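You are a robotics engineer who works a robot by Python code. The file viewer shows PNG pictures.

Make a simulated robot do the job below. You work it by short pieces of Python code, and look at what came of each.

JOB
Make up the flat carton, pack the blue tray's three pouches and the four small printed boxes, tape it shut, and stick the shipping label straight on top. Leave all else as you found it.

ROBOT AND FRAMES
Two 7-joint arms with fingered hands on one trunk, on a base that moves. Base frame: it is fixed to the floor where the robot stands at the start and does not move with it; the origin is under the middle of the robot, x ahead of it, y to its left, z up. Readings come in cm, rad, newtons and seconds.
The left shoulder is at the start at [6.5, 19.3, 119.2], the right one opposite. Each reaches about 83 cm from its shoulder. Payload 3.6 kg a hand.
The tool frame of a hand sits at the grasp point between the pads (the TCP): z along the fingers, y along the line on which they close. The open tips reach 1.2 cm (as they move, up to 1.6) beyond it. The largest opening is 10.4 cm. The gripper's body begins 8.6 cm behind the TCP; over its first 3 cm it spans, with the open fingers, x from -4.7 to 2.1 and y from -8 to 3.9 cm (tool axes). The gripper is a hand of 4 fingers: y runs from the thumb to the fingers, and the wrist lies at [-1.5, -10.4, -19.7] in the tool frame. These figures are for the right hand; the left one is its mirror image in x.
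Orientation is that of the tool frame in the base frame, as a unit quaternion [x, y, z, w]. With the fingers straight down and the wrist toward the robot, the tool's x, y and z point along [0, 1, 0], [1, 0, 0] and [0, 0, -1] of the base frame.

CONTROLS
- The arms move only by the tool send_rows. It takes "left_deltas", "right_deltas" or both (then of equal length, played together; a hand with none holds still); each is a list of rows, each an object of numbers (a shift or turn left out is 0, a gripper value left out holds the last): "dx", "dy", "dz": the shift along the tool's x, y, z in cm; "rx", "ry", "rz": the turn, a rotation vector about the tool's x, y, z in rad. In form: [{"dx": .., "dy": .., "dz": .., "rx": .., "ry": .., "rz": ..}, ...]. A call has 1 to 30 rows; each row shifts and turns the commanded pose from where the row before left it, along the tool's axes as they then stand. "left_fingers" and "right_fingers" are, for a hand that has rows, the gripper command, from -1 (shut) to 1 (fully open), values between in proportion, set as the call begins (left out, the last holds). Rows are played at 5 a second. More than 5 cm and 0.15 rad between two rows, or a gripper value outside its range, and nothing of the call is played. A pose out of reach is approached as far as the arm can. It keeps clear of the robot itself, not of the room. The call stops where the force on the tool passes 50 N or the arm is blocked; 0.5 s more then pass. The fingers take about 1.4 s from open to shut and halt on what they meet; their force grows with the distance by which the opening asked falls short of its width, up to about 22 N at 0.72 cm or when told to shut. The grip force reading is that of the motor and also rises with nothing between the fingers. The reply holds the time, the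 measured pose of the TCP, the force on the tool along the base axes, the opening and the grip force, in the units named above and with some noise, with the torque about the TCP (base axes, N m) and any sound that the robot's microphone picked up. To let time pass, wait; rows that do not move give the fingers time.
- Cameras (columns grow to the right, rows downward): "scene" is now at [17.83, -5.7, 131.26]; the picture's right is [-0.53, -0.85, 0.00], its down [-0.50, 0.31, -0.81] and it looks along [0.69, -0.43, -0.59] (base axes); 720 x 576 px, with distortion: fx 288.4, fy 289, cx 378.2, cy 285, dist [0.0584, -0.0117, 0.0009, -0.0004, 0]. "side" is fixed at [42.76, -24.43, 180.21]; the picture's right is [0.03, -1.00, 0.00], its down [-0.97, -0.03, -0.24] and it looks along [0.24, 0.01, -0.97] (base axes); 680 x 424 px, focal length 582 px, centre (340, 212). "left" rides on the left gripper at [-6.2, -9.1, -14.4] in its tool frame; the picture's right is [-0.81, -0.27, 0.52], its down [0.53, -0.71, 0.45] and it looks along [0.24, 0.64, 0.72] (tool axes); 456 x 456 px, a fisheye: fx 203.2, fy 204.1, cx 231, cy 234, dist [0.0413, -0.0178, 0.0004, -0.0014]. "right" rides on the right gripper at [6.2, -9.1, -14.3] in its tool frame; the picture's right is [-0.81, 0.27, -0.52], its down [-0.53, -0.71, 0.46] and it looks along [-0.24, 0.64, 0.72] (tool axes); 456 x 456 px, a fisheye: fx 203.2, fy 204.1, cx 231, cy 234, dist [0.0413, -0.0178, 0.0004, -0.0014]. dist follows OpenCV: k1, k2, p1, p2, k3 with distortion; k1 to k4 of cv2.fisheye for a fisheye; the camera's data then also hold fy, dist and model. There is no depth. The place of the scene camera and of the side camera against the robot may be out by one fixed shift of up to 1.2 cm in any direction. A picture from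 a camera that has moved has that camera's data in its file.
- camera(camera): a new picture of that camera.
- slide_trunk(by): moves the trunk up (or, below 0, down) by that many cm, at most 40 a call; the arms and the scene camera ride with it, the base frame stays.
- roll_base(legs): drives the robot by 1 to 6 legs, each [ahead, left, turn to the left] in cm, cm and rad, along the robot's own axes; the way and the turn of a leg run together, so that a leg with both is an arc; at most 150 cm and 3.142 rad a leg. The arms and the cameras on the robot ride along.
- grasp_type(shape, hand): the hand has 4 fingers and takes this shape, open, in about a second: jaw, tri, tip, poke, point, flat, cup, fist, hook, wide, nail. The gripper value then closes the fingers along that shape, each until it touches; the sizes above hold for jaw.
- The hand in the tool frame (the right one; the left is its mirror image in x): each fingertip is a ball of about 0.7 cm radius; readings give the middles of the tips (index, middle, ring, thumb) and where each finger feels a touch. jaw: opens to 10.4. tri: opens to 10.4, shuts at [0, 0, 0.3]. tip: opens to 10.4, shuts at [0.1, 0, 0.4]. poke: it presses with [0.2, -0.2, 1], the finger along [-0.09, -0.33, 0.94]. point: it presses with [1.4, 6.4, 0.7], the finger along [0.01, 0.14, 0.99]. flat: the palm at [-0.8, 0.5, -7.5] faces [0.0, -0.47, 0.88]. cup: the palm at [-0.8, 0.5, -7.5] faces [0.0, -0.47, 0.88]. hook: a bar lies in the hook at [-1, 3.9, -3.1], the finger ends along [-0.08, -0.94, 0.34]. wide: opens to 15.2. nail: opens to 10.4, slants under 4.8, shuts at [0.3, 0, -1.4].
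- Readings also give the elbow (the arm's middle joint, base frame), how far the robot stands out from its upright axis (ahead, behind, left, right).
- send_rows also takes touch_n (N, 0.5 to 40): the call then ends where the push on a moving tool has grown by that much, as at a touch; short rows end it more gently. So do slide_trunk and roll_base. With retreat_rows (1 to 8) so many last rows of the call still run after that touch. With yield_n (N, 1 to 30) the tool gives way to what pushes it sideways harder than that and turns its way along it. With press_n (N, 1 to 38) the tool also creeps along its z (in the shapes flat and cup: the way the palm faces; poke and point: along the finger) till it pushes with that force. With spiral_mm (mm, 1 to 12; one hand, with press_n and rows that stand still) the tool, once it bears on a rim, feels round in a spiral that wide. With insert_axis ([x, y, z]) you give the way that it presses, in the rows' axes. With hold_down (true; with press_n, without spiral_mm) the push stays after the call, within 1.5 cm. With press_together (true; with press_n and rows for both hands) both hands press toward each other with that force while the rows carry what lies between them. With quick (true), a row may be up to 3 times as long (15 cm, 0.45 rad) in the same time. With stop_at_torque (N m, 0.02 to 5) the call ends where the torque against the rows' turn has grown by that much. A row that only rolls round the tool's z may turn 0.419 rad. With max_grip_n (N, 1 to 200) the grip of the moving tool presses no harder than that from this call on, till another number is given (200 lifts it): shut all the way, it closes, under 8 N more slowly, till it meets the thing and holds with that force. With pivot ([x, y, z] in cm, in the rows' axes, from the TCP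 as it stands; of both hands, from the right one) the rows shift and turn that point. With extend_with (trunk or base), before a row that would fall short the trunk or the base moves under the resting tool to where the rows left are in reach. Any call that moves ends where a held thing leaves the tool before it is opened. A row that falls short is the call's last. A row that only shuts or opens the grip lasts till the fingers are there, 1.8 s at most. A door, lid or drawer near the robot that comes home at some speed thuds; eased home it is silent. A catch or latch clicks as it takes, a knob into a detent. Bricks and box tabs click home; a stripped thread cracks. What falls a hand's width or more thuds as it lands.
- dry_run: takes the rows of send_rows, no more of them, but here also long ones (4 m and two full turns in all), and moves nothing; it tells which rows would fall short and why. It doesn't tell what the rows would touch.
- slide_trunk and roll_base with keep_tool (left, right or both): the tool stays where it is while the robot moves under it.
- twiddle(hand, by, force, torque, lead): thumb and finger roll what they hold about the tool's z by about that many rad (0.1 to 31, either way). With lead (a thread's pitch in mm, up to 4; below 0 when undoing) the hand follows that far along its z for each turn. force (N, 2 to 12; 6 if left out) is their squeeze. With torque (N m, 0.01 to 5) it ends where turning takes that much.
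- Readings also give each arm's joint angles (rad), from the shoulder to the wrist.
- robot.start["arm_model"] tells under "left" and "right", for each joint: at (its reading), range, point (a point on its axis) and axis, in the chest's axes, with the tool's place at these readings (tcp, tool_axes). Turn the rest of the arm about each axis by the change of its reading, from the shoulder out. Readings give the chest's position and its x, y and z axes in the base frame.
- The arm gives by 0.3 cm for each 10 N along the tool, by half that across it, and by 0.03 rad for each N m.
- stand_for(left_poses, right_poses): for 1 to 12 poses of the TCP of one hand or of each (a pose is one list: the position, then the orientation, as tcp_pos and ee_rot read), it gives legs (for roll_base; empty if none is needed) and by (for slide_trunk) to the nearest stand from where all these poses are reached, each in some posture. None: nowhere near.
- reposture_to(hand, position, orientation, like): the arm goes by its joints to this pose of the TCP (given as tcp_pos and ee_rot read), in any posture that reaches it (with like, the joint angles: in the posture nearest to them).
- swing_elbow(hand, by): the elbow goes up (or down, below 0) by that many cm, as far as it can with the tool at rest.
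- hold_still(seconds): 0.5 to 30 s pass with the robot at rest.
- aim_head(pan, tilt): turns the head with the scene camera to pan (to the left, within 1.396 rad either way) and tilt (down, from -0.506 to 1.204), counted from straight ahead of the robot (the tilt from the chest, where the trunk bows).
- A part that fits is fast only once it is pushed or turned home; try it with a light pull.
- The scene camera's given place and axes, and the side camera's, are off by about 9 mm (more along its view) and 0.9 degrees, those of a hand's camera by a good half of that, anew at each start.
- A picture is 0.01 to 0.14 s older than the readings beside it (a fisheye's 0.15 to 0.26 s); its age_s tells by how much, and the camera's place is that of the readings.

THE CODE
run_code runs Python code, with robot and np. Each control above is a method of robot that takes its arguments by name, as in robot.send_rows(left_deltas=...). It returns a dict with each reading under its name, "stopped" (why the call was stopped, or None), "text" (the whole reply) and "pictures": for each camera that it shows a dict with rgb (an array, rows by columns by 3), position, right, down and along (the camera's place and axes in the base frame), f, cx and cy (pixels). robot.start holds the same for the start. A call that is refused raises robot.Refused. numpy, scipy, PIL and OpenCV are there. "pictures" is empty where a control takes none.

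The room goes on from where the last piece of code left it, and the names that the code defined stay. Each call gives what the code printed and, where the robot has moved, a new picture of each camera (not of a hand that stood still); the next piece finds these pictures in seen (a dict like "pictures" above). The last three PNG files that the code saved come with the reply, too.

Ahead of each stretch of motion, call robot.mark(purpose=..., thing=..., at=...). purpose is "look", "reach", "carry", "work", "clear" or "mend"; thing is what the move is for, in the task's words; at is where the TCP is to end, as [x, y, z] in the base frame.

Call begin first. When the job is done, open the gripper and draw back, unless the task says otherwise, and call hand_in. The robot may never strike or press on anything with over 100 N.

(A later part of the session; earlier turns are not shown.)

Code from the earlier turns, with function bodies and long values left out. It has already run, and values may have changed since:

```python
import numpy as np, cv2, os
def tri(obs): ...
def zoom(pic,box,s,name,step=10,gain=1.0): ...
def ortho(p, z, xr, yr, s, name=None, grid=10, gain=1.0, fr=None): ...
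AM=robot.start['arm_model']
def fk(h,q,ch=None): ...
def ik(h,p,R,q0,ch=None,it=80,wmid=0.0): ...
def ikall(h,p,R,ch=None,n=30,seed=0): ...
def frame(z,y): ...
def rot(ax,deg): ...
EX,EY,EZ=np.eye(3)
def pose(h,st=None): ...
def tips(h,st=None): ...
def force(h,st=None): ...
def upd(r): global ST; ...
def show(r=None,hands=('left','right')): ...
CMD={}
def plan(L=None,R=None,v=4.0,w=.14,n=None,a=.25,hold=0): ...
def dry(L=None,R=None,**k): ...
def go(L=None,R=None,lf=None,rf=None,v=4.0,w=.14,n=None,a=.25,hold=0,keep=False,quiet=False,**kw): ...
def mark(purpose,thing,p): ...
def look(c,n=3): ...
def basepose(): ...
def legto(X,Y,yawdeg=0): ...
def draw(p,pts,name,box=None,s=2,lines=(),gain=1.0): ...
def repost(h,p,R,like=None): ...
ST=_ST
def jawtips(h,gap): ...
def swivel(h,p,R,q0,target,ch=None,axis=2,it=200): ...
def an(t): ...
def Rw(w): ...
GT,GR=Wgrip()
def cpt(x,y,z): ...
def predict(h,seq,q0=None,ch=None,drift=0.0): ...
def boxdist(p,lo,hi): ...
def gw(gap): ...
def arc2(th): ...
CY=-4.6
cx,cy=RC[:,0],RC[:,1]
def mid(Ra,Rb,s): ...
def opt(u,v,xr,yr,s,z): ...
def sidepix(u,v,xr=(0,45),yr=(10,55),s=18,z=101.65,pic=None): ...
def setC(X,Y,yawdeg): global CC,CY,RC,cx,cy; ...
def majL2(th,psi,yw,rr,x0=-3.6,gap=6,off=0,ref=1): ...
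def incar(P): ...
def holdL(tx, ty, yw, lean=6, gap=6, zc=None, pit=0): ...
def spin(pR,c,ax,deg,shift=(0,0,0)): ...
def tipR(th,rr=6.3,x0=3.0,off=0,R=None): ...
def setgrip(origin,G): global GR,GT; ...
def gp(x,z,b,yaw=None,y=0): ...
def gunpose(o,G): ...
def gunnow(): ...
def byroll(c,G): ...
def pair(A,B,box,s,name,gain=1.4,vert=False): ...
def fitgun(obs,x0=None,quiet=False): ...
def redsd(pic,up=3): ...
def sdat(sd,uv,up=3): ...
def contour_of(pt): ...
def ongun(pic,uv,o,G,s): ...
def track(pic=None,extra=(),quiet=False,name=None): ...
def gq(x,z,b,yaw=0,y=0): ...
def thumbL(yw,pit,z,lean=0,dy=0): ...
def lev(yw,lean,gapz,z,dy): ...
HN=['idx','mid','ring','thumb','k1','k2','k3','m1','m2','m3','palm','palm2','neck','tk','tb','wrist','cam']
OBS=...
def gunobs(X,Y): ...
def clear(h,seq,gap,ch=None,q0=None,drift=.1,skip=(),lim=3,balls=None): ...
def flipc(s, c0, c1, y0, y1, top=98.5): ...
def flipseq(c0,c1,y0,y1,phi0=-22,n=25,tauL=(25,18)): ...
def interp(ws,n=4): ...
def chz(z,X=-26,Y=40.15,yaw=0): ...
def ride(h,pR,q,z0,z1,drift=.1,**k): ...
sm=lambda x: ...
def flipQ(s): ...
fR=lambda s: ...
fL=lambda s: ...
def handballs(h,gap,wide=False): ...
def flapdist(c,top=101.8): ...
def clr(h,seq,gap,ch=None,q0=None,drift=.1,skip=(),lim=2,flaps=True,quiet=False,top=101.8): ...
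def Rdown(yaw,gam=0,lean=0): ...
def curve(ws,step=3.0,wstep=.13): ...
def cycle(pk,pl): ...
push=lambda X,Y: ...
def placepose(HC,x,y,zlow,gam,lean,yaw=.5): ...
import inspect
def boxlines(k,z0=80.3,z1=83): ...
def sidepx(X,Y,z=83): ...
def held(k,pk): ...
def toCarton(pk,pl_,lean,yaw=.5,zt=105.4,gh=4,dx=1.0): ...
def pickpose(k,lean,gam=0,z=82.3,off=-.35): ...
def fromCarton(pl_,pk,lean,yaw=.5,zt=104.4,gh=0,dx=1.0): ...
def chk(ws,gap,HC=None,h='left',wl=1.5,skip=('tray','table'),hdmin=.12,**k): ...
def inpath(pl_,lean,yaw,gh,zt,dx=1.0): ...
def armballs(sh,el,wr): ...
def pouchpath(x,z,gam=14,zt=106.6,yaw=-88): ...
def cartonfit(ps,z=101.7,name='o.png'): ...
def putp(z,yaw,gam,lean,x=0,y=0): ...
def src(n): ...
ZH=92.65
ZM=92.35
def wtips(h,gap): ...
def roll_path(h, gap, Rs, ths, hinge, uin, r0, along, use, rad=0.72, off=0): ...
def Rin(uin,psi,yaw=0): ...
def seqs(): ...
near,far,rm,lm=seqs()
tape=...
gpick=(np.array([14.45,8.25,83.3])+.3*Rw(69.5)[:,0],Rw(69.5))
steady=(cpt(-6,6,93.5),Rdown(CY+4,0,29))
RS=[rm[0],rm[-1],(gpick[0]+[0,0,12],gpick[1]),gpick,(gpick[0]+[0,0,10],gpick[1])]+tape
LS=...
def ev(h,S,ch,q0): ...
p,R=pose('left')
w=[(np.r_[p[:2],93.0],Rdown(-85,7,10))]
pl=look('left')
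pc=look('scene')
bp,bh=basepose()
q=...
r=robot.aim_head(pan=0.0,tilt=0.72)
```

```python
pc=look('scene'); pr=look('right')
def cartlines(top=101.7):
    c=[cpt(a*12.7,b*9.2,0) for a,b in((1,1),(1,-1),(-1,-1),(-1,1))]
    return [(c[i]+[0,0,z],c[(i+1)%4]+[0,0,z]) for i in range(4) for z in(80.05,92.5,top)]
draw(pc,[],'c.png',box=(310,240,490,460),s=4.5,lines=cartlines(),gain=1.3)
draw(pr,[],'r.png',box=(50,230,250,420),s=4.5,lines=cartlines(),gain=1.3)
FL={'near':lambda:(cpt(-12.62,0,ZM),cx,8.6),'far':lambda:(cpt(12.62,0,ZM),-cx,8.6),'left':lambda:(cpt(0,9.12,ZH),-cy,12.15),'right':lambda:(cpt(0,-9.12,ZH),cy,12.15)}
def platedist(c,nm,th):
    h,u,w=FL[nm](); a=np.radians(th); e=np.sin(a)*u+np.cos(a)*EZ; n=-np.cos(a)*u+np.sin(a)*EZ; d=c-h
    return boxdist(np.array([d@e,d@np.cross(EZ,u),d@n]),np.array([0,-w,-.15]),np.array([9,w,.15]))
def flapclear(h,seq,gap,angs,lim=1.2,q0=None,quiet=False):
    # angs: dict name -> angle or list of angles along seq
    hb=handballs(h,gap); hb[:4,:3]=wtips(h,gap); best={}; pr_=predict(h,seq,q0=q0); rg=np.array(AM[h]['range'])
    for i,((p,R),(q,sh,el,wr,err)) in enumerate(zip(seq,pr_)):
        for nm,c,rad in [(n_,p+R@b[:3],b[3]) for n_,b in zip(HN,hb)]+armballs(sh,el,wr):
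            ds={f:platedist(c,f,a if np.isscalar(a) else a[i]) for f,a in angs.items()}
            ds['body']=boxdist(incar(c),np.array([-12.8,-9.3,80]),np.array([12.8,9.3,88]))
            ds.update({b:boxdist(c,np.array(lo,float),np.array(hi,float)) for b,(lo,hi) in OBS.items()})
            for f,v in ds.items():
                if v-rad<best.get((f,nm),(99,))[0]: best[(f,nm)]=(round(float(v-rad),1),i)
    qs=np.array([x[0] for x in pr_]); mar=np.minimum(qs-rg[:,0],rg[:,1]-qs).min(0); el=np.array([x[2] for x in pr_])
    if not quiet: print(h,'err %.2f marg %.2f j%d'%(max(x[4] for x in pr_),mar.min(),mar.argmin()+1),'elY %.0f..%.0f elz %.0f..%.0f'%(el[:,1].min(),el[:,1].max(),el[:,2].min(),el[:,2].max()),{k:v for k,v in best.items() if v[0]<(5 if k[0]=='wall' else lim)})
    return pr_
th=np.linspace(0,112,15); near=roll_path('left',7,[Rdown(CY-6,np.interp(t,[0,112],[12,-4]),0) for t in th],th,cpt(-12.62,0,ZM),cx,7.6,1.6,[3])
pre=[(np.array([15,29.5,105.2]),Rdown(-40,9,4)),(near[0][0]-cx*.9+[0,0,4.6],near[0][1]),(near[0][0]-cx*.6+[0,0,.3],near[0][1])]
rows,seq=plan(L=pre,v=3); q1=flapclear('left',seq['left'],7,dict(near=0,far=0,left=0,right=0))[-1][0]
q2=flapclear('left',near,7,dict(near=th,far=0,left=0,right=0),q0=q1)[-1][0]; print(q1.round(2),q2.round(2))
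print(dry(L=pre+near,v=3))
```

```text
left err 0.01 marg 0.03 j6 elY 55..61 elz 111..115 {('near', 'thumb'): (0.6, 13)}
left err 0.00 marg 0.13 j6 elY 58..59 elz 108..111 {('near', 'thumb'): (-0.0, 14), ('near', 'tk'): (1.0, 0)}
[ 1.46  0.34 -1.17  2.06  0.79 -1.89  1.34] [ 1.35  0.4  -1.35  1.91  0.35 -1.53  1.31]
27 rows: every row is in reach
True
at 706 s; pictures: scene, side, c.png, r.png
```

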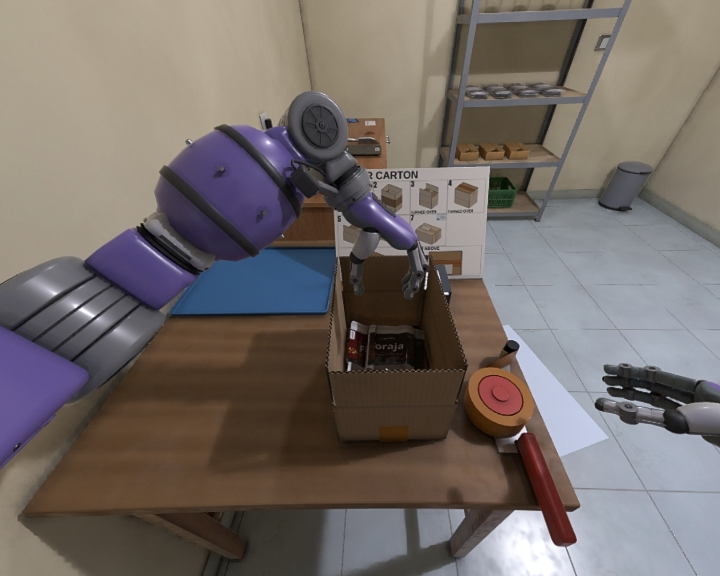

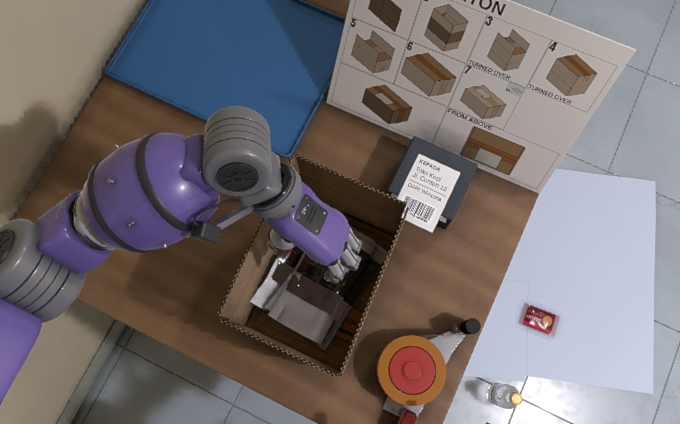

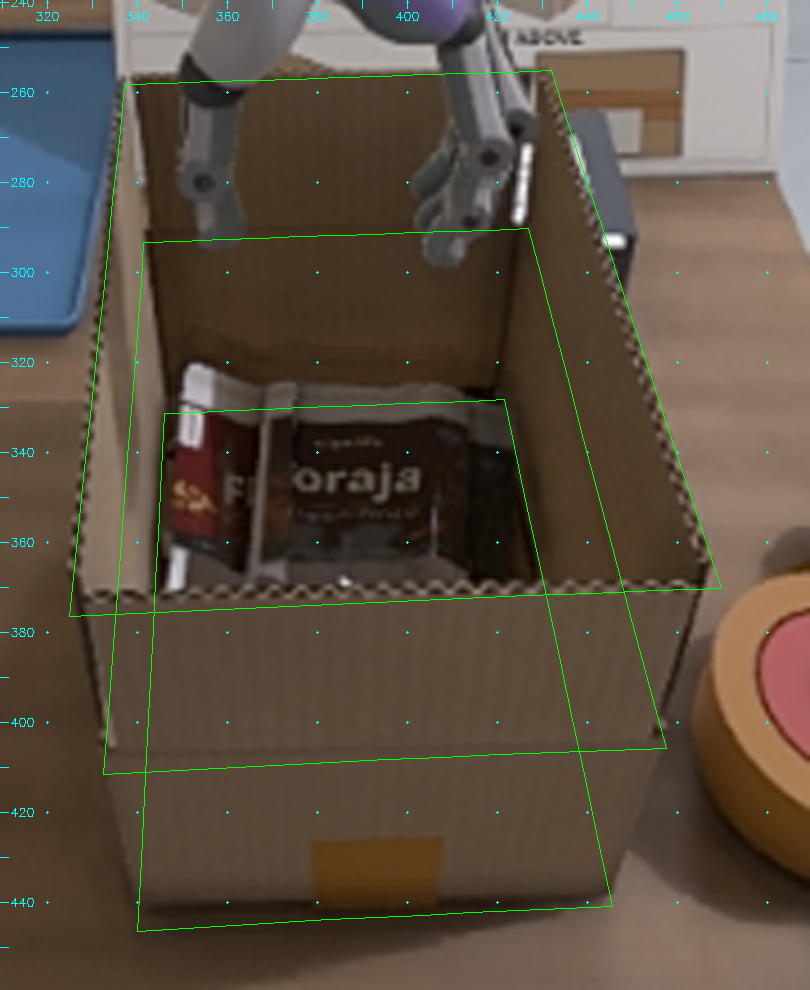

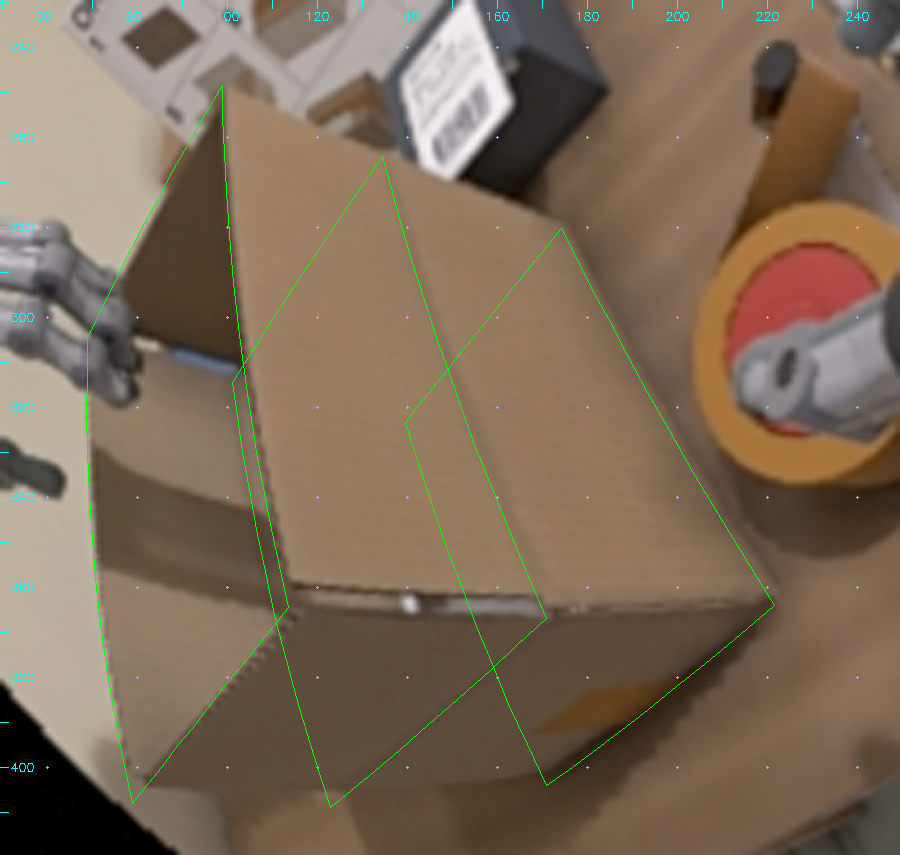

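```python
r=go(L=pre,v=3,lf=gw(7),quiet=True); print(r['stopped'])
if not r['stopped']:
    mark('work','near short top flap',near[-1][0])
    r=go(L=near,v=1.3,quiet=True); print(r['stopped'],force('left'),[k for k in r if 'leant' in k])
show(hands=('left',)); print(incar(tips('left')).round(2))
ps=look('side'); cartonfit(ps)
```

```text
None
None [ 1.25 -0.08  4.2 ] []
left p [18.39 29.22 91.93] z [ 0.07  0.   -1.  ] y [ 1.   -0.05  0.07] F [ 1.25 -0.08  4.2 ] M [0.04 0.12 0.03] gap 6.87 grip 0.1
    q [ 1.53  0.42 -1.54  1.91  0.46 -1.48  1.46] elbow [  1.06  59.73 112.27]
[[ 1.82  0.2  91.81]
 [ 2.03  1.86 91.78]
 [ 2.21  3.59 92.19]
 [-6.11  1.64 91.42]]
at 714 s; pictures: scene, left, side, o.png
```

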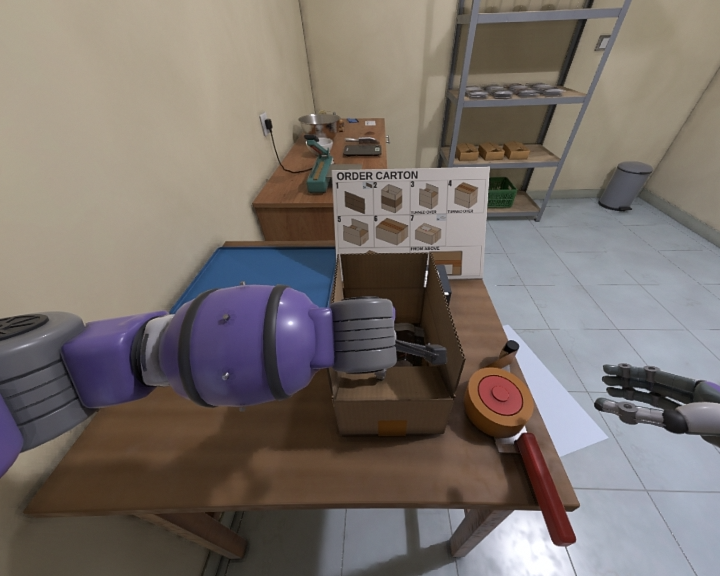

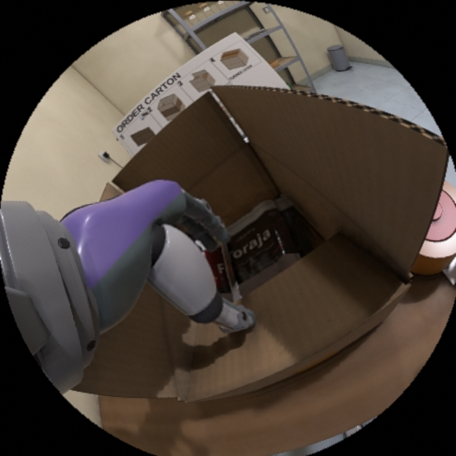

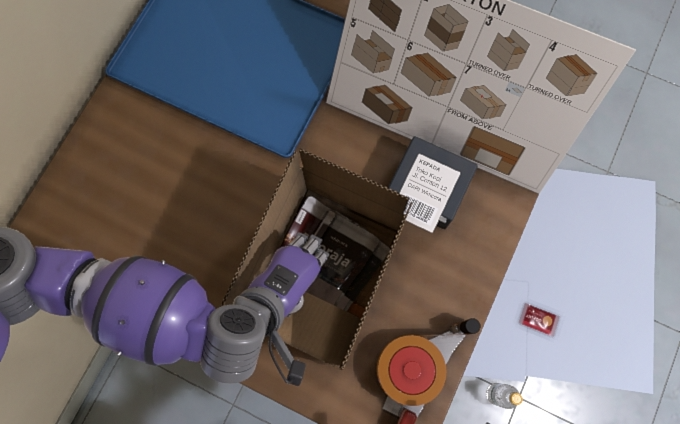

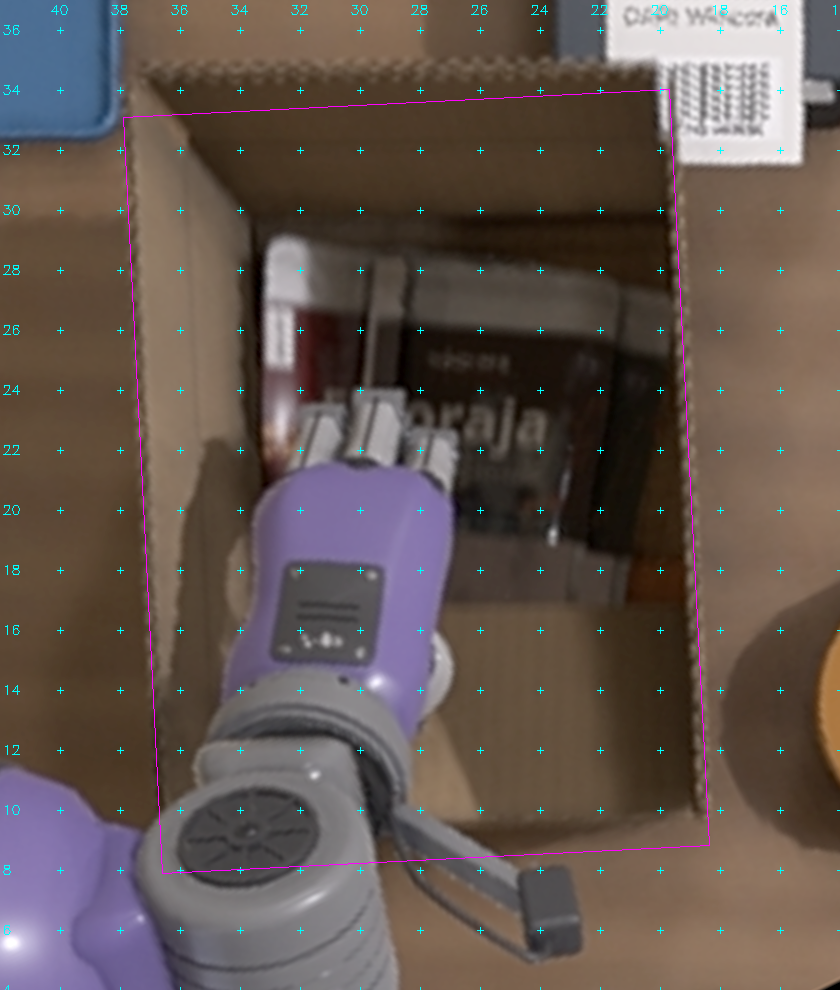

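```python
setC(21.85,28.1,2.3)
p,R=pose('left'); t=incar(tips('left')[3]); 
th=np.linspace(109,48,8); back=roll_path('left',7,[Rdown(-3,np.interp(t_,[48,109],[5,-4]),0) for t_ in th],th,cpt(-12.62,0,ZM),cx,5.37,t[1],[3])
print((back[0][0]-p).round(2)); d=p-back[0][0]; back=[(a_+d,b_) for a_,b_ in back[1:]]+[(cpt(-1.5,2.2,102.5),Rdown(CY-2,10,0))]
th2=np.linspace(0,58,8); far=roll_path('left',13.8,[Rdown(CY-1.5,np.interp(t_,[0,35,58],[20,15,7]),0) for t_ in th2],th2,cpt(12.62,0,ZM),-cx,7.3,-4.2,[0,1,2])
pre=[(far[0][0]+cx*.2+[0,0,4.4],far[0][1]),(far[0][0]+cx*1.0+[0,0,2.6],far[0][1]),(far[0][0]+cx*.9+[0,0,.2],far[0][1])]
q1=flapclear('left',back,7,dict(near=list(th[1:])+[50],far=0,left=0,right=0))[-1][0]
q2=flapclear('left',interp(back[-1:]+pre,4),13.8,dict(near=54,far=0,left=0,right=0),q0=q1)[-1][0]
flapclear('left',far,13.8,dict(near=54,far=th2,left=0,right=0),q0=q2)
for p_,R_ in far[::2]+far[-1:]: print(incar(p_+wtips('left',13.8)@R_.T).round(1).tolist())
print(dry(L=back+pre+far,v=3))
```

```text
[ 0.41 -0.    0.03]
left err 0.00 marg 0.37 j6 elY 58..60 elz 113..118 {('near', 'thumb'): (-0.1, 0)}
left err 0.01 marg 0.38 j6 elY 55..58 elz 119..122 {('far', 'idx'): (0.9, 10), ('far', 'mid'): (0.9, 10)}
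left err 0.00 marg 0.45 j6 elY 55..61 elz 116..120 {('far', 'idx'): (0.0, 0), ('far', 'mid'): (-0.0, 7), ('far', 'ring'): (0.3, 0), ('left', 'ring'): (0.7, 7), ('far', 'k1'): (0.8, 0), ('far', 'k2'): (0.9, 0), ('far', 'k3'): (0.9, 0), ('left', 'k3'): (0.3, 7)}
[[13.5, 4.2, 99.6], [13.5, 5.9, 99.6], [13.8, 7.6, 99.9], [-0.8, 5.2, 105.0]]
[[11.4, 4.2, 99.4], [11.4, 5.9, 99.3], [11.7, 7.6, 99.7], [-3.1, 5.2, 104.2]]
[[9.6, 4.2, 98.7], [9.6, 5.9, 98.6], [9.9, 7.6, 98.9], [-5.1, 5.2, 102.8]]
[[8.0, 4.2, 97.4], [8.1, 5.9, 97.4], [8.3, 7.6, 97.7], [-7.0, 5.2, 100.2]]
[[7.4, 4.2, 96.7], [7.4, 5.9, 96.6], [7.6, 7.6, 97.0], [-7.7, 5.2, 98.7]]
17 rows: every row is in reach
True
at 714 s; pictures: scene, side
```

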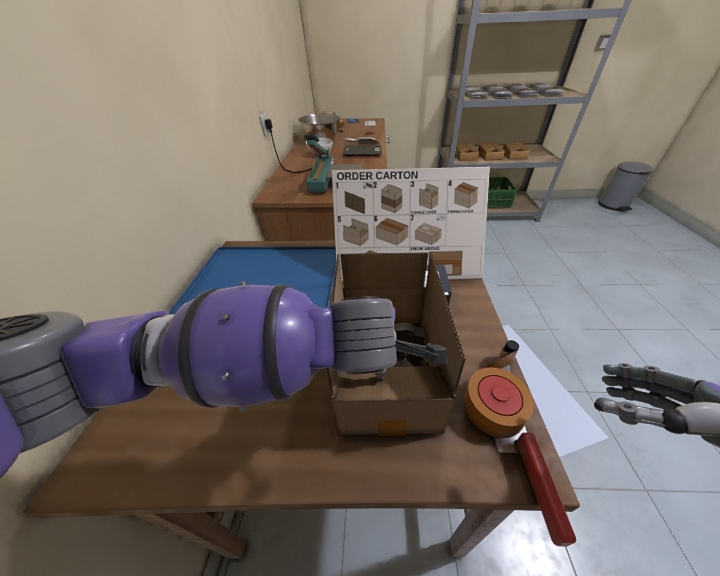

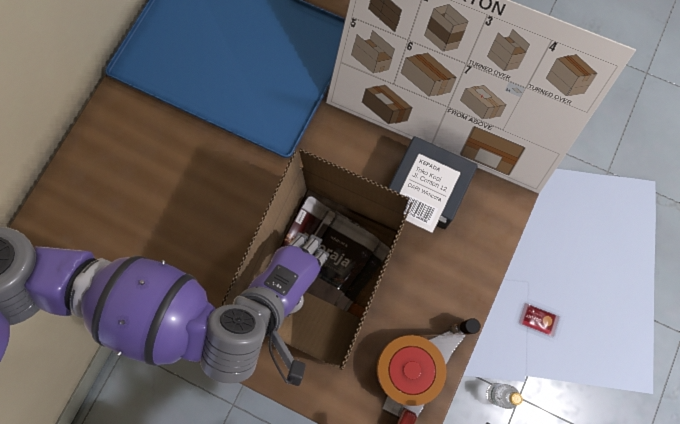

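```python
far=roll_path('left',13.8,[Rdown(CY-1.5,np.interp(t_,[0,35,58],[20,15,7]),0) for t_ in th2],th2,cpt(12.62,0,ZM),-cx,7.3,-2.5,[0,1,2])
pre=[(far[0][0]+cx*.0+[0,0,4.4],far[0][1]),(far[0][0]+cx*1.0+[0,0,2.8],far[0][1]),(far[0][0]+cx*.9+[0,0,.2],far[0][1])]
mark('reach','far short top flap',pre[-1][0])
r=go(L=back,v=2.2,quiet=True); print(r['stopped'])
if not r['stopped']:
    r=go(L=pre,lf=gw(13.8),v=2.4,quiet=True); print(r['stopped'],force('left'))
    if not r['stopped']:
        mark('work','far short top flap',far[-1][0])
        r=go(L=far,v=1.2,quiet=True); print(r['stopped'],force('left'))
show(hands=('left',)); print(incar(tips('left')).round(2))
ps=look('side'); cartonfit(ps); pl=look('left'); zoom(pl,(100,120,456,456),2.8,'l.png',gain=1.5)
```

```text
None
None [ 0.3  -0.41 -0.2 ]
None [ 3.82 -0.88  6.7 ]
left p [21.95 31.25 97.29] z [-0.1  -0.   -0.99] y [ 0.99  0.02 -0.1 ] F [ 3.82 -0.88  6.7 ] M [ 0.04 -0.35  0.03] gap 14.11 grip 0.0
    q [ 1.64  0.41 -1.39  1.74  0.79 -1.52  1.29] elbow [  2.66  59.46 115.69]
[[ 7.82  2.37 97.36]
 [ 7.96  4.08 97.2 ]
 [ 8.08  5.78 97.67]
 [-7.34  3.24 99.02]]
at 721 s; pictures: scene, left, side, o.png, l.png
```

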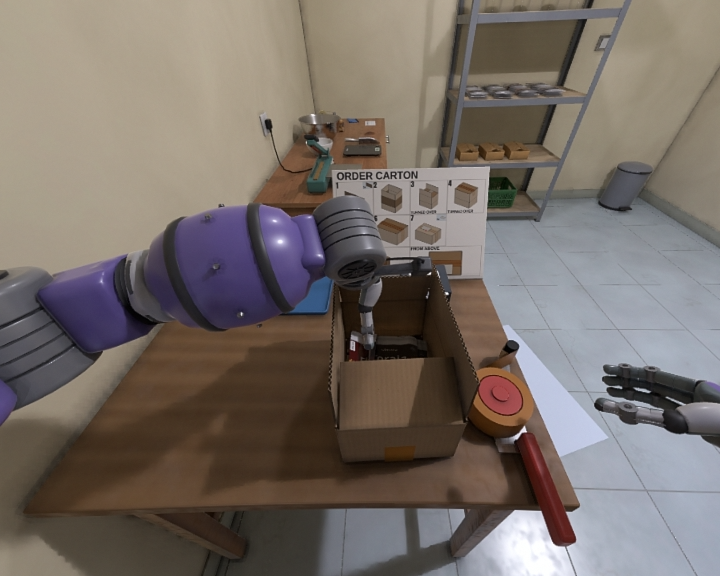

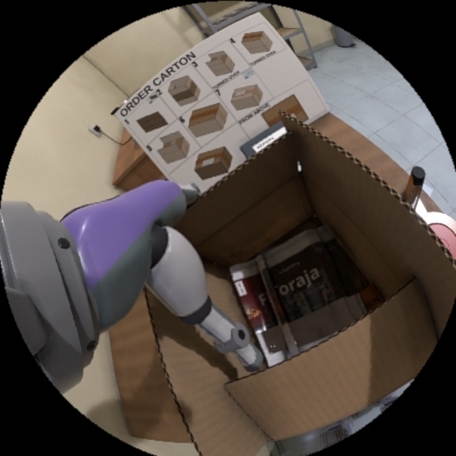

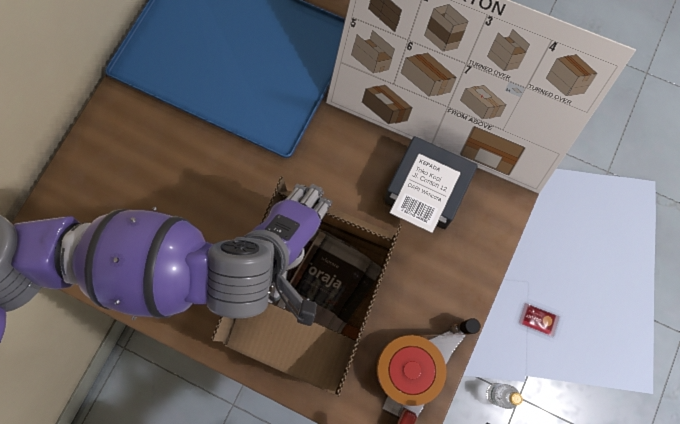

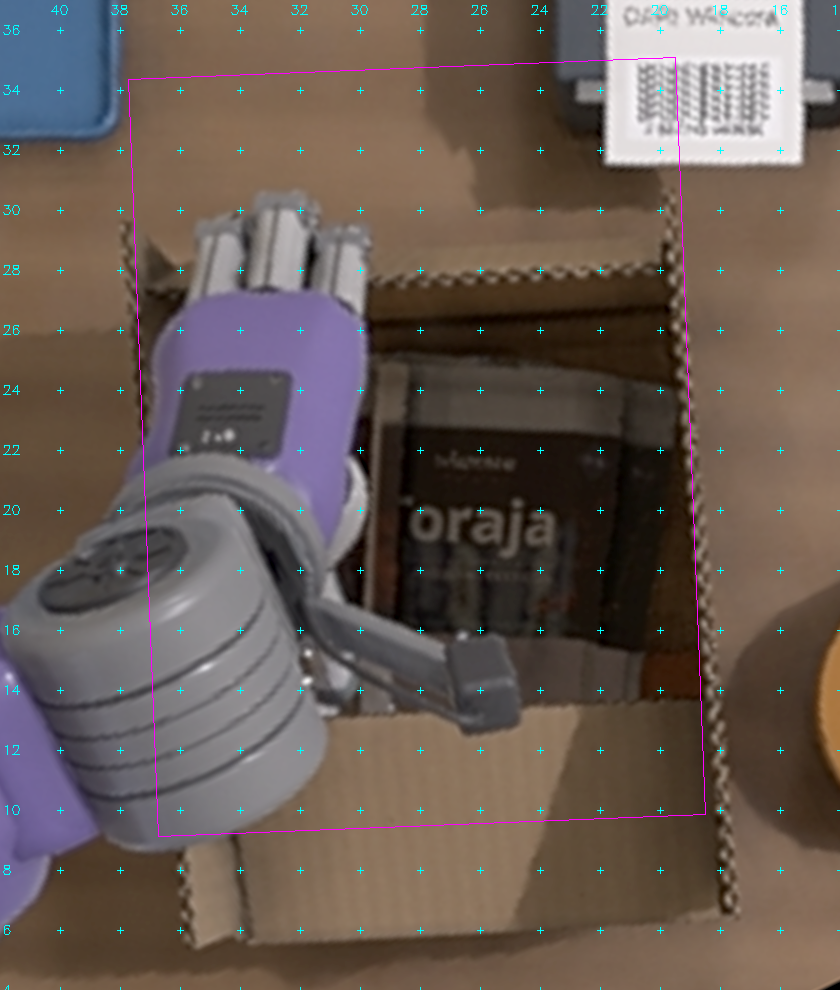

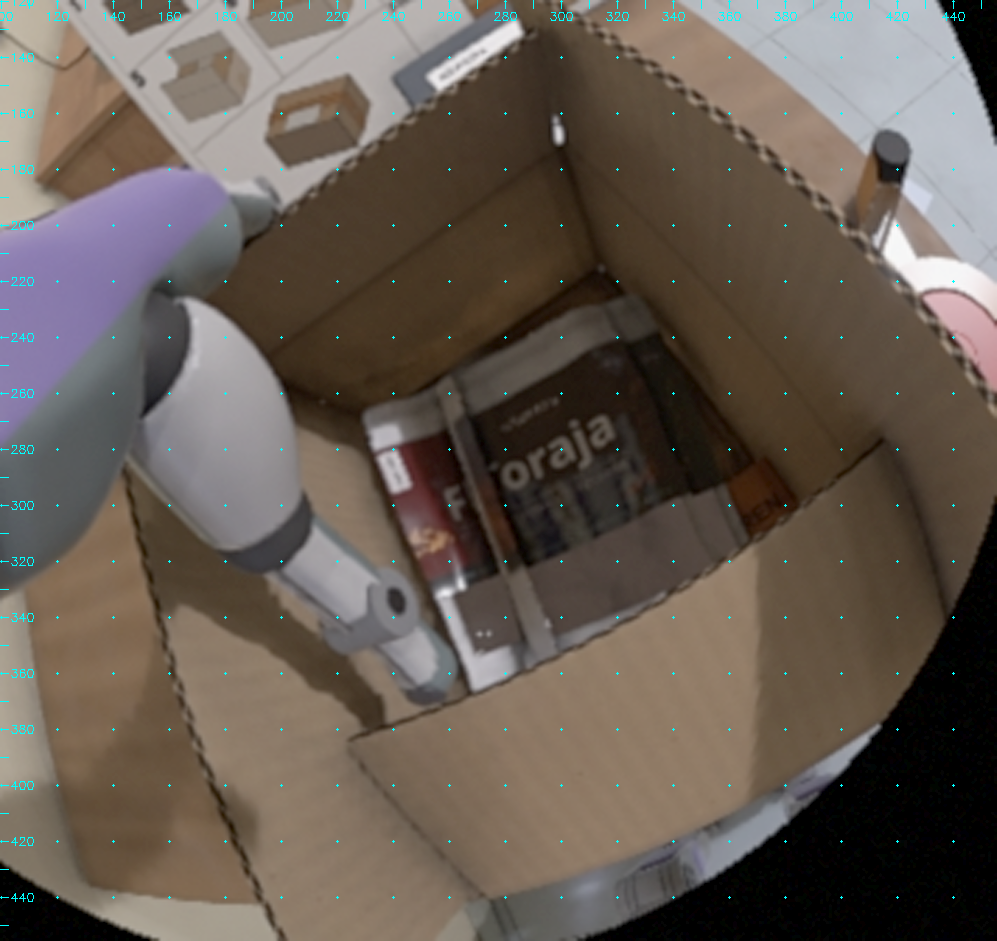

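```python
ps=look('side',5); pr=look('right',5); pc=look('scene',5); pl=look('left',5)
ortho(ps,101.3,(22,34),(16,41),42,'o.png',grid=1,gain=1.5)
zoom(pr,(60,230,200,380),6.5,'r.png',gain=1.4); zoom(pc,(320,250,490,400),6,'c.png',gain=1.5)
```

```text
at 721 s; pictures: o.png, r.png, c.png
```

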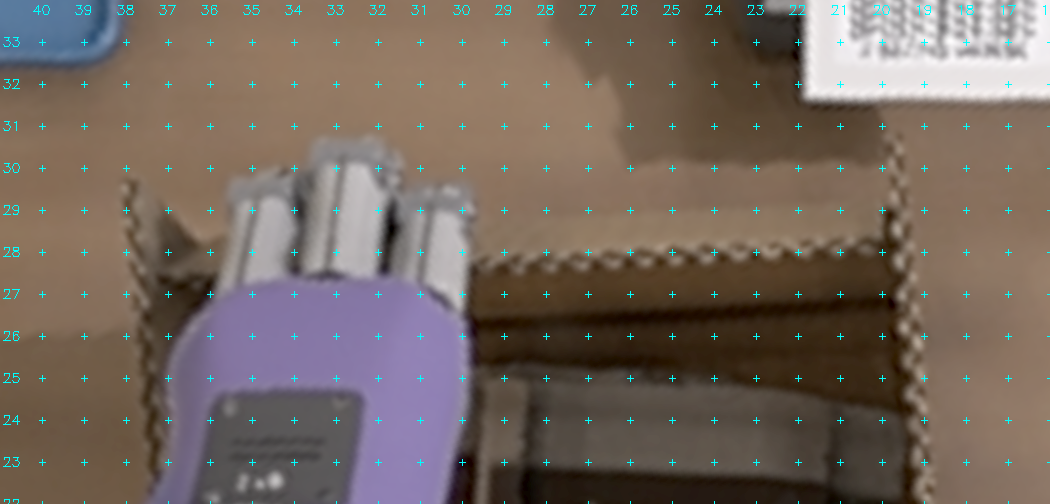

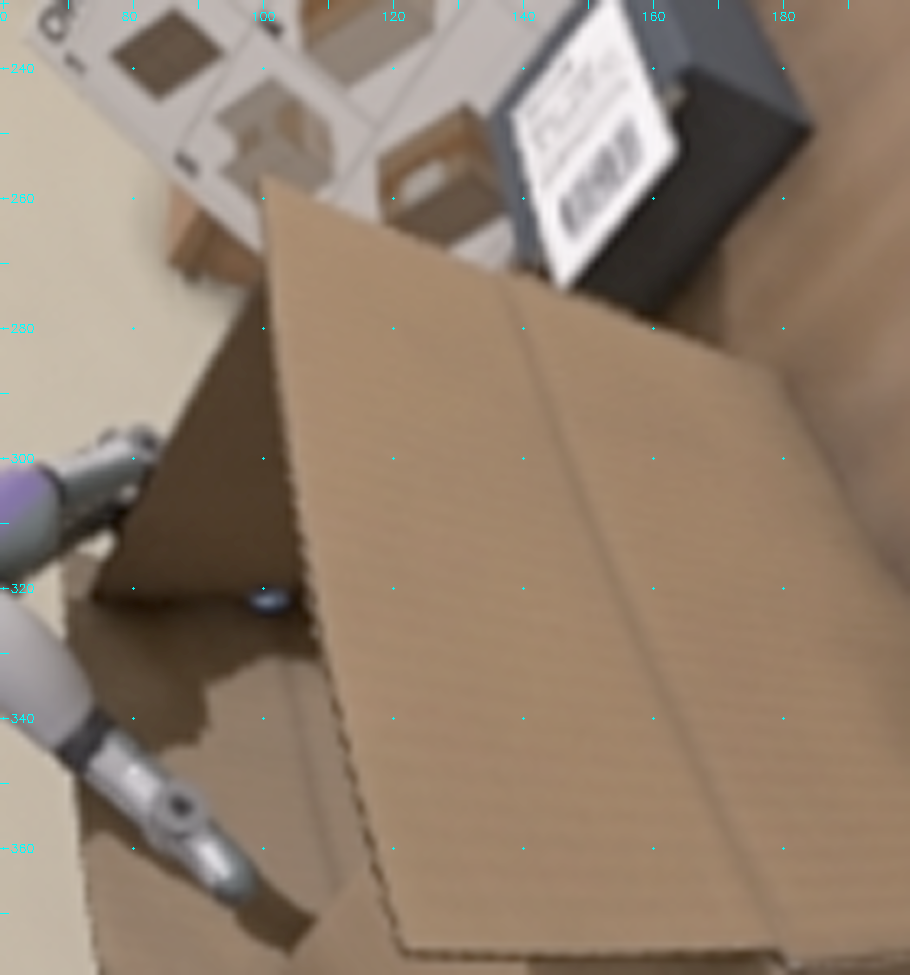

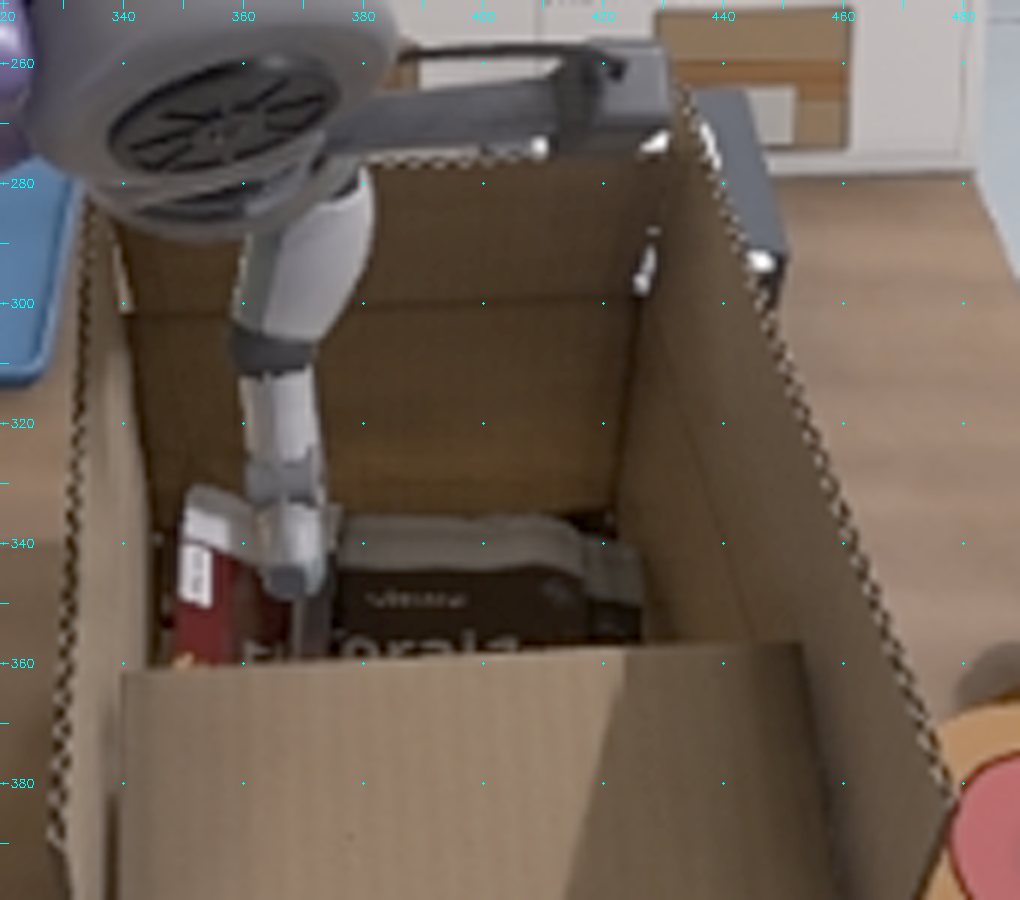

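```python
im=ortho(ps,101.7,(2,35),(14,42),30,'o.png',grid=2,gain=1.3)
setC(17.85,27.7,5.2)
Rp=Rin(rot(EZ,42)@EX,38); tb=jawtips('right',.5)@Rp.T
wall=np.array([5.15,29.5,88.0]); k=int(np.argmax(tb[:,0])); pw=wall-[.72,0,0]-tb[k]; print(k,pw)
RW=[(np.array([0.5,12,95]),mid(pose('right')[1],Rp,.6)),(pw+[-2,-3,1],Rp),(pw-[.8,0,0],Rp)]
th=np.linspace(0,90,12); rm=roll_path('right',.5,[Rin(cy,np.interp(t,[0,90],[36,55]),-12) for t in th],th,cpt(2.5,-9.12,ZH),cy,7.2,-4.5,[0,1,2,3])
rest=[(np.array([4,17,95]),mid(Rp,rm[0][1],.4)),(np.array([16,12,99]),rm[0][1]),rm[0],rm[-1],(gpick[0]+[0,0,12],gpick[1]),gpick,(gpick[0]+[0,0,10],gpick[1])]+tape
q=np.array(ST['right_joint angles']); rg=np.array(AM['right']['range'])
for ez in (None,105,95):
    q0=q if ez is None else swivel('right',*pose('right'),q,ez)[0]
    S=interp([pose('right')]+RW+rest,3); pr_=predict('right',S,q0=q0); qs=np.array([x[0] for x in pr_]); m=np.minimum(qs-rg[:,0],rg[:,1]-qs)
    print(ez,q0.round(2),'err',round(max(x[4] for x in pr_),2),m.min(0).round(2),[x[2].round().astype(int).tolist() for x in pr_[2::6]])
flapclear('right',interp([pose('right')]+RW,4),.5,dict(near=59,left=0,right=0),lim=4); print(dry(R=RW,v=3.5))
```

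```text
2 [ 2.14 31.08 87.17]
None [ 2.14  1.98 -2.33  2.35  0.32 -0.32  2.45] err 71.54 [0.03 0.03 0.03 0.03 1.49 0.59 0.04] [[-45, -9, 109], [-43, -11, 110], [-5, -13, 123], [3, -2, 123], [-6, -14, 123], [3, -1, 120], [3, 0, 118], [0, -7, 117], [-9, -13, 111], [-24, -12, 103], [-27, -10, 101]]
105 [ 2.78  2.45 -2.54  2.35  1.01 -0.76  1.45] err 67.95 [0.3  0.03 0.03 0.03 1.44 0.59 0.04] [[-44, -11, 112], [-44, -9, 108], [-5, -13, 123], [3, -2, 123], [-6, -14, 123], [3, -1, 120], [3, 0, 118], [0, -7, 117], [-9, -13, 111], [-24, -12, 103], [-27, -10, 101]]
95 [ 2.85  2.54 -2.54  2.35  1.03 -0.85  1.36] err 67.95 [0.3  0.03 0.03 0.03 1.44 0.59 0.04] [[-44, -11, 112], [-44, -9, 108], [-5, -13, 123], [3, -2, 123], [-6, -14, 123], [3, -1, 120], [3, 0, 118], [0, -7, 117], [-9, -13, 111], [-24, -12, 103], [-27, -10, 101]]
right err 70.59 marg 0.03 j2 elY -17..-9 elz 108..117 {('body', 'idx'): (2.3, 11), ('near', 'mid'): (3.5, 5), ('body', 'mid'): (1.2, 11), ('near', 'ring'): (3.0, 5), ('right', 'ring'): (3.6, 5), ('body', 'ring'): (0.5, 11), ('body', 'thumb'): (2.9, 11), ('near', 'k1'): (3.2, 11), ('near', 'k2'): (2.2, 11), ('near', 'k3'): (1.2, 11), ('right', 'k3'): (3.4, 5), ('body', 'k3'): (3.4, 11)}
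18 rows: right hand would fall short: row 6, 7, 8, 9, 10, 11 (row 6: joint 3, 7 at its end (1 is at the shoulder); short by 1.0 cm and 0.07 rad; another posture of the arm reaches the last pose; with extend_with the robot looks for a place from which the rows are in reach)
right fingertips at the last pose, as now bent (base frame): [[42.4, -7.8, 90.2], [42.9, -9.4, 90.2], [43.1, -11.0, 90.5], [37.5, -9.9, 83.6]]
False
at 721 s; pictures: scene, side, o.png
```

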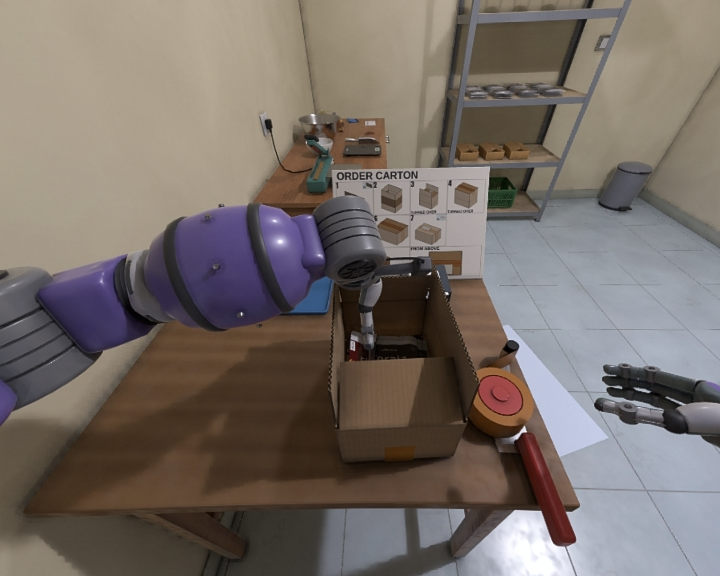

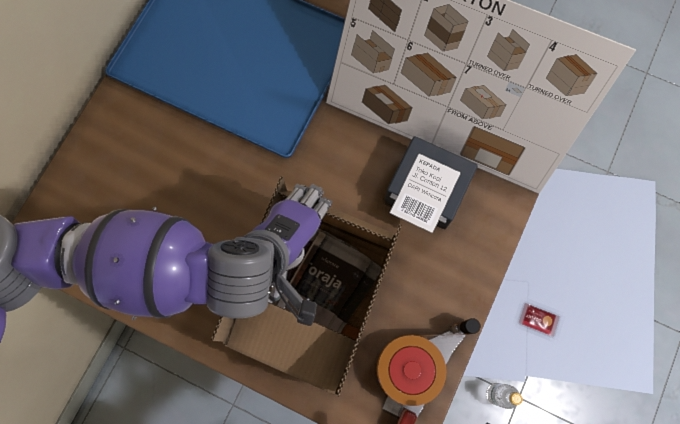

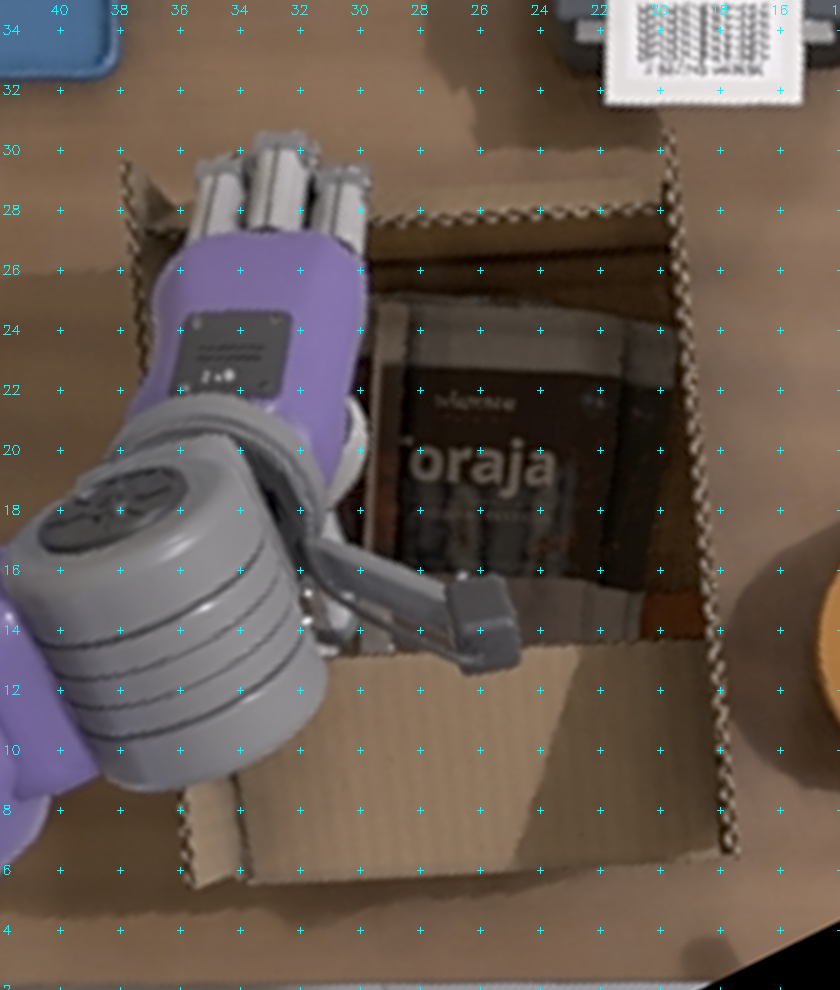

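```python
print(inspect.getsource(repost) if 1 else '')
q=np.array(ST['right_joint angles']); hb=handballs('right',3)
for tgt in [(np.array([-2,12,97.]),Rp),(np.array([0,2,99.]),Rp),(np.array([5,-3,100.]),Rp)]:
  sols=ikall('right',*tgt,n=40)
  seen_=[]
  for s_ in sols:
    qt=np.array(s_[0] if isinstance(s_,(tuple,list)) else s_); pts=fk('right',qt)[2]
    if pts[3][2]>108 or any(np.abs(qt-x).max()<.5 for x in seen_): continue
    seen_.append(qt); P=[fk('right',q+(qt-q)*s) for s in np.linspace(0,1,21)]
    W=np.array([[o[0]+o[1]@b[:3] for b in hb] for o in P])
    S=interp([tgt]+RW[1:]+rest,3); pr_=predict('right',S,q0=qt); qs=np.array([x[0] for x in pr_]); m=np.minimum(qs-rg[:,0],rg[:,1]-qs).min()
    print(tgt[0],qt.round(2),pts[3].round(),'hand max',W.reshape(-1,3).max(0).round(),'min',W.reshape(-1,3).min(0).round(),'then err %.1f m %.2f'%(max(x[4] for x in pr_),m))
```

```text
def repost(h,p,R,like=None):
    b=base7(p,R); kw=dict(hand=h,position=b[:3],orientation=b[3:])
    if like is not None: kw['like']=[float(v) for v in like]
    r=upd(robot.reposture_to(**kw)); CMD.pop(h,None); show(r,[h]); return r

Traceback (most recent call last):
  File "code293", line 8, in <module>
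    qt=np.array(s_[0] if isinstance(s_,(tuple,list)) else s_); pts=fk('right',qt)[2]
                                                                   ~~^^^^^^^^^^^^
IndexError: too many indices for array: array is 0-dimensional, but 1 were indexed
at 721 s; pictures: none, as the robot has not moved
```

```python
def lowq(h,pR,ez,ch=None):
    q0,ep,er,pts=ik(h,*pR,np.array([.3,.5,0,1.9,0,-.6,0]),ch,it=200,wmid=.1); return swivel(h,*pR,q0,ez,ch)
for tgt in [(np.array([-2,12,97.]),Rp),(np.array([3,2,99.]),Rp),(np.array([12,-3,100.]),Rp)]:
  for ez in (94,100):
    qt,pts=lowq('right',tgt,ez); P=[fk('right',q+(qt-q)*s) for s in np.linspace(0,1,21)]
    W=np.array([[o[0]+o[1]@b[:3] for b in hb] for o in P])
    S=interp([tgt]+RW[1:]+rest,3); pr_=predict('right',S,q0=qt); qs=np.array([x[0] for x in pr_]); m=np.minimum(qs-rg[:,0],rg[:,1]-qs).min(0)
    print(tgt[0],qt.round(2),pts[3].round(),'hand max',W.reshape(-1,3).max(0).round(),'min',W.reshape(-1,3).min(0).round(),'then err %.1f m %.2f j%d'%(max(x[4] for x in pr_),m.min(),m.argmin()+1))
    print('    ',[o[0].round().astype(int).tolist() for o in P[::4]])
S=interp([pose('right')]+rest[1:],4); pr_=predict('right',S); qs=np.array([x[0] for x in pr_]); print(max(x[4] for x in pr_),np.minimum(qs-rg[:,0],rg[:,1]-qs).min(0).round(2)); print(qs[::4].round(2)); print([x[2].round().astype(int).tolist() for x in pr_[::4]])
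```

```text
[-2. 12. 97.] [ 0.08 -0.37  0.97  2.36 -1.5   1.73  1.89] [-33.  20.  95.] hand max [ 14.  35. 131.] min [-19.  -8.  95.] then err 54.6 m 0.03 j5
     [[8, 0, 99], [9, 20, 111], [-3, 32, 120], [-6, 32, 125], [3, 24, 120], [-2, 12, 97]]
[-2. 12. 97.] [-0.4   0.13  0.54  2.36 -1.21  1.    1.73] [-45.   5. 100.] hand max [ 13.  34. 119.] min [-19.  -8.  95.] then err 54.6 m 0.03 j5
     [[8, 0, 99], [9, 14, 104], [2, 28, 108], [-1, 32, 114], [2, 26, 112], [-2, 12, 97]]
[ 3.  2. 99.] [ 0.07  0.12  0.88  2.1  -1.31  1.45  1.98] [-33.   5.  94.] hand max [ 16.  30. 128.] min [-14. -14.  96.] then err 54.6 m 0.03 j5
     [[8, 0, 99], [12, 14, 110], [6, 27, 117], [4, 28, 122], [8, 18, 117], [3, 2, 99]]
[ 3.  2. 99.] [-0.25  0.43  0.68  2.1  -1.    1.02  1.79] [-39.  -4. 100.] hand max [ 15.  27. 120.] min [-14. -14.  96.] then err 8.5 m 0.03 j7
     [[8, 0, 99], [11, 10, 105], [9, 22, 110], [7, 26, 114], [9, 18, 111], [3, 2, 99]]
[ 12.  -3. 100.] [ 0.44  0.22  0.87  1.8  -1.49  1.58  2.01] [-21.   2.  94.] hand max [ 20.  26. 132.] min [-10. -19.  96.] then err 54.6 m 0.03 j5
     [[8, 0, 99], [14, 11, 112], [12, 22, 120], [12, 23, 125], [17, 13, 121], [12, -3, 100]]
[ 12.  -3. 100.] [ 0.06  0.63  0.55  1.8  -1.01  1.03  1.83] [-30.  -9. 100.] hand max [ 20.  21. 120.] min [-10. -19.  96.] then err 7.6 m 0.03 j7
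     [[8, 0, 99], [13, 6, 106], [15, 15, 111], [15, 19, 113], [17, 13, 111], [12, -3, 100]]
29.502673391781894 [0.27 0.51 0.03 0.34 2.02 0.6  0.04]
[[ 2.56  2.06 -2.54  2.17 -0.04  0.08  2.25]
 [ 1.96  0.86 -2.45  1.26  0.64  1.33  0.73]
 [ 1.88  0.58 -2.4   0.93  0.71  1.3   0.87]
 [ 2.14  0.62 -2.54  1.37  0.52  0.78  0.95]
 [ 2.34  1.02 -2.51  1.83 -0.79  0.47  2.06]
 [ 2.09  0.98 -2.41  1.72 -0.74  0.39  1.92]
 [ 2.13  0.89 -2.25  1.47 -0.33  0.7   2.17]
 [ 1.79  0.46 -1.94  0.91  0.53  0.52  2.95]
 [ 1.69  0.41 -1.93  0.8   0.53  0.57  2.93]
 [ 1.77  0.48 -1.94  0.96  0.53  0.49  2.95]
 [ 1.78  0.6  -1.88  1.17  0.54  0.39  2.85]
 [ 1.66  0.75 -1.7   1.45  0.56  0.25  2.65]
 [ 1.4   0.9  -1.42  1.72  0.56  0.12  2.42]
 [ 1.04  0.94 -1.09  1.9   0.49  0.09  2.22]
 [ 0.54  0.91 -0.72  2.06  0.34  0.25  1.9 ]
 [ 0.25  0.89 -0.6   2.11  0.24  0.48  1.66]
 [ 0.15  0.87 -0.59  2.08  0.19  0.62  1.56]
 [ 0.19  0.82 -0.67  1.93  0.18  0.65  1.61]]
[[-34, -18, 114], [-3, -11, 122], [2, -4, 120], [1, -6, 127], [-8, -15, 129], [-6, -14, 125], [-4, -12, 126], [3, 0, 118], [3, 1, 116], [3, -1, 118], [2, -4, 119], [-2, -8, 117], [-6, -12, 113], [-11, -13, 109], [-20, -13, 104], [-25, -12, 103], [-28, -12, 102], [-27, -11, 101]]
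at 721 s; pictures: none, as the robot has not moved
```

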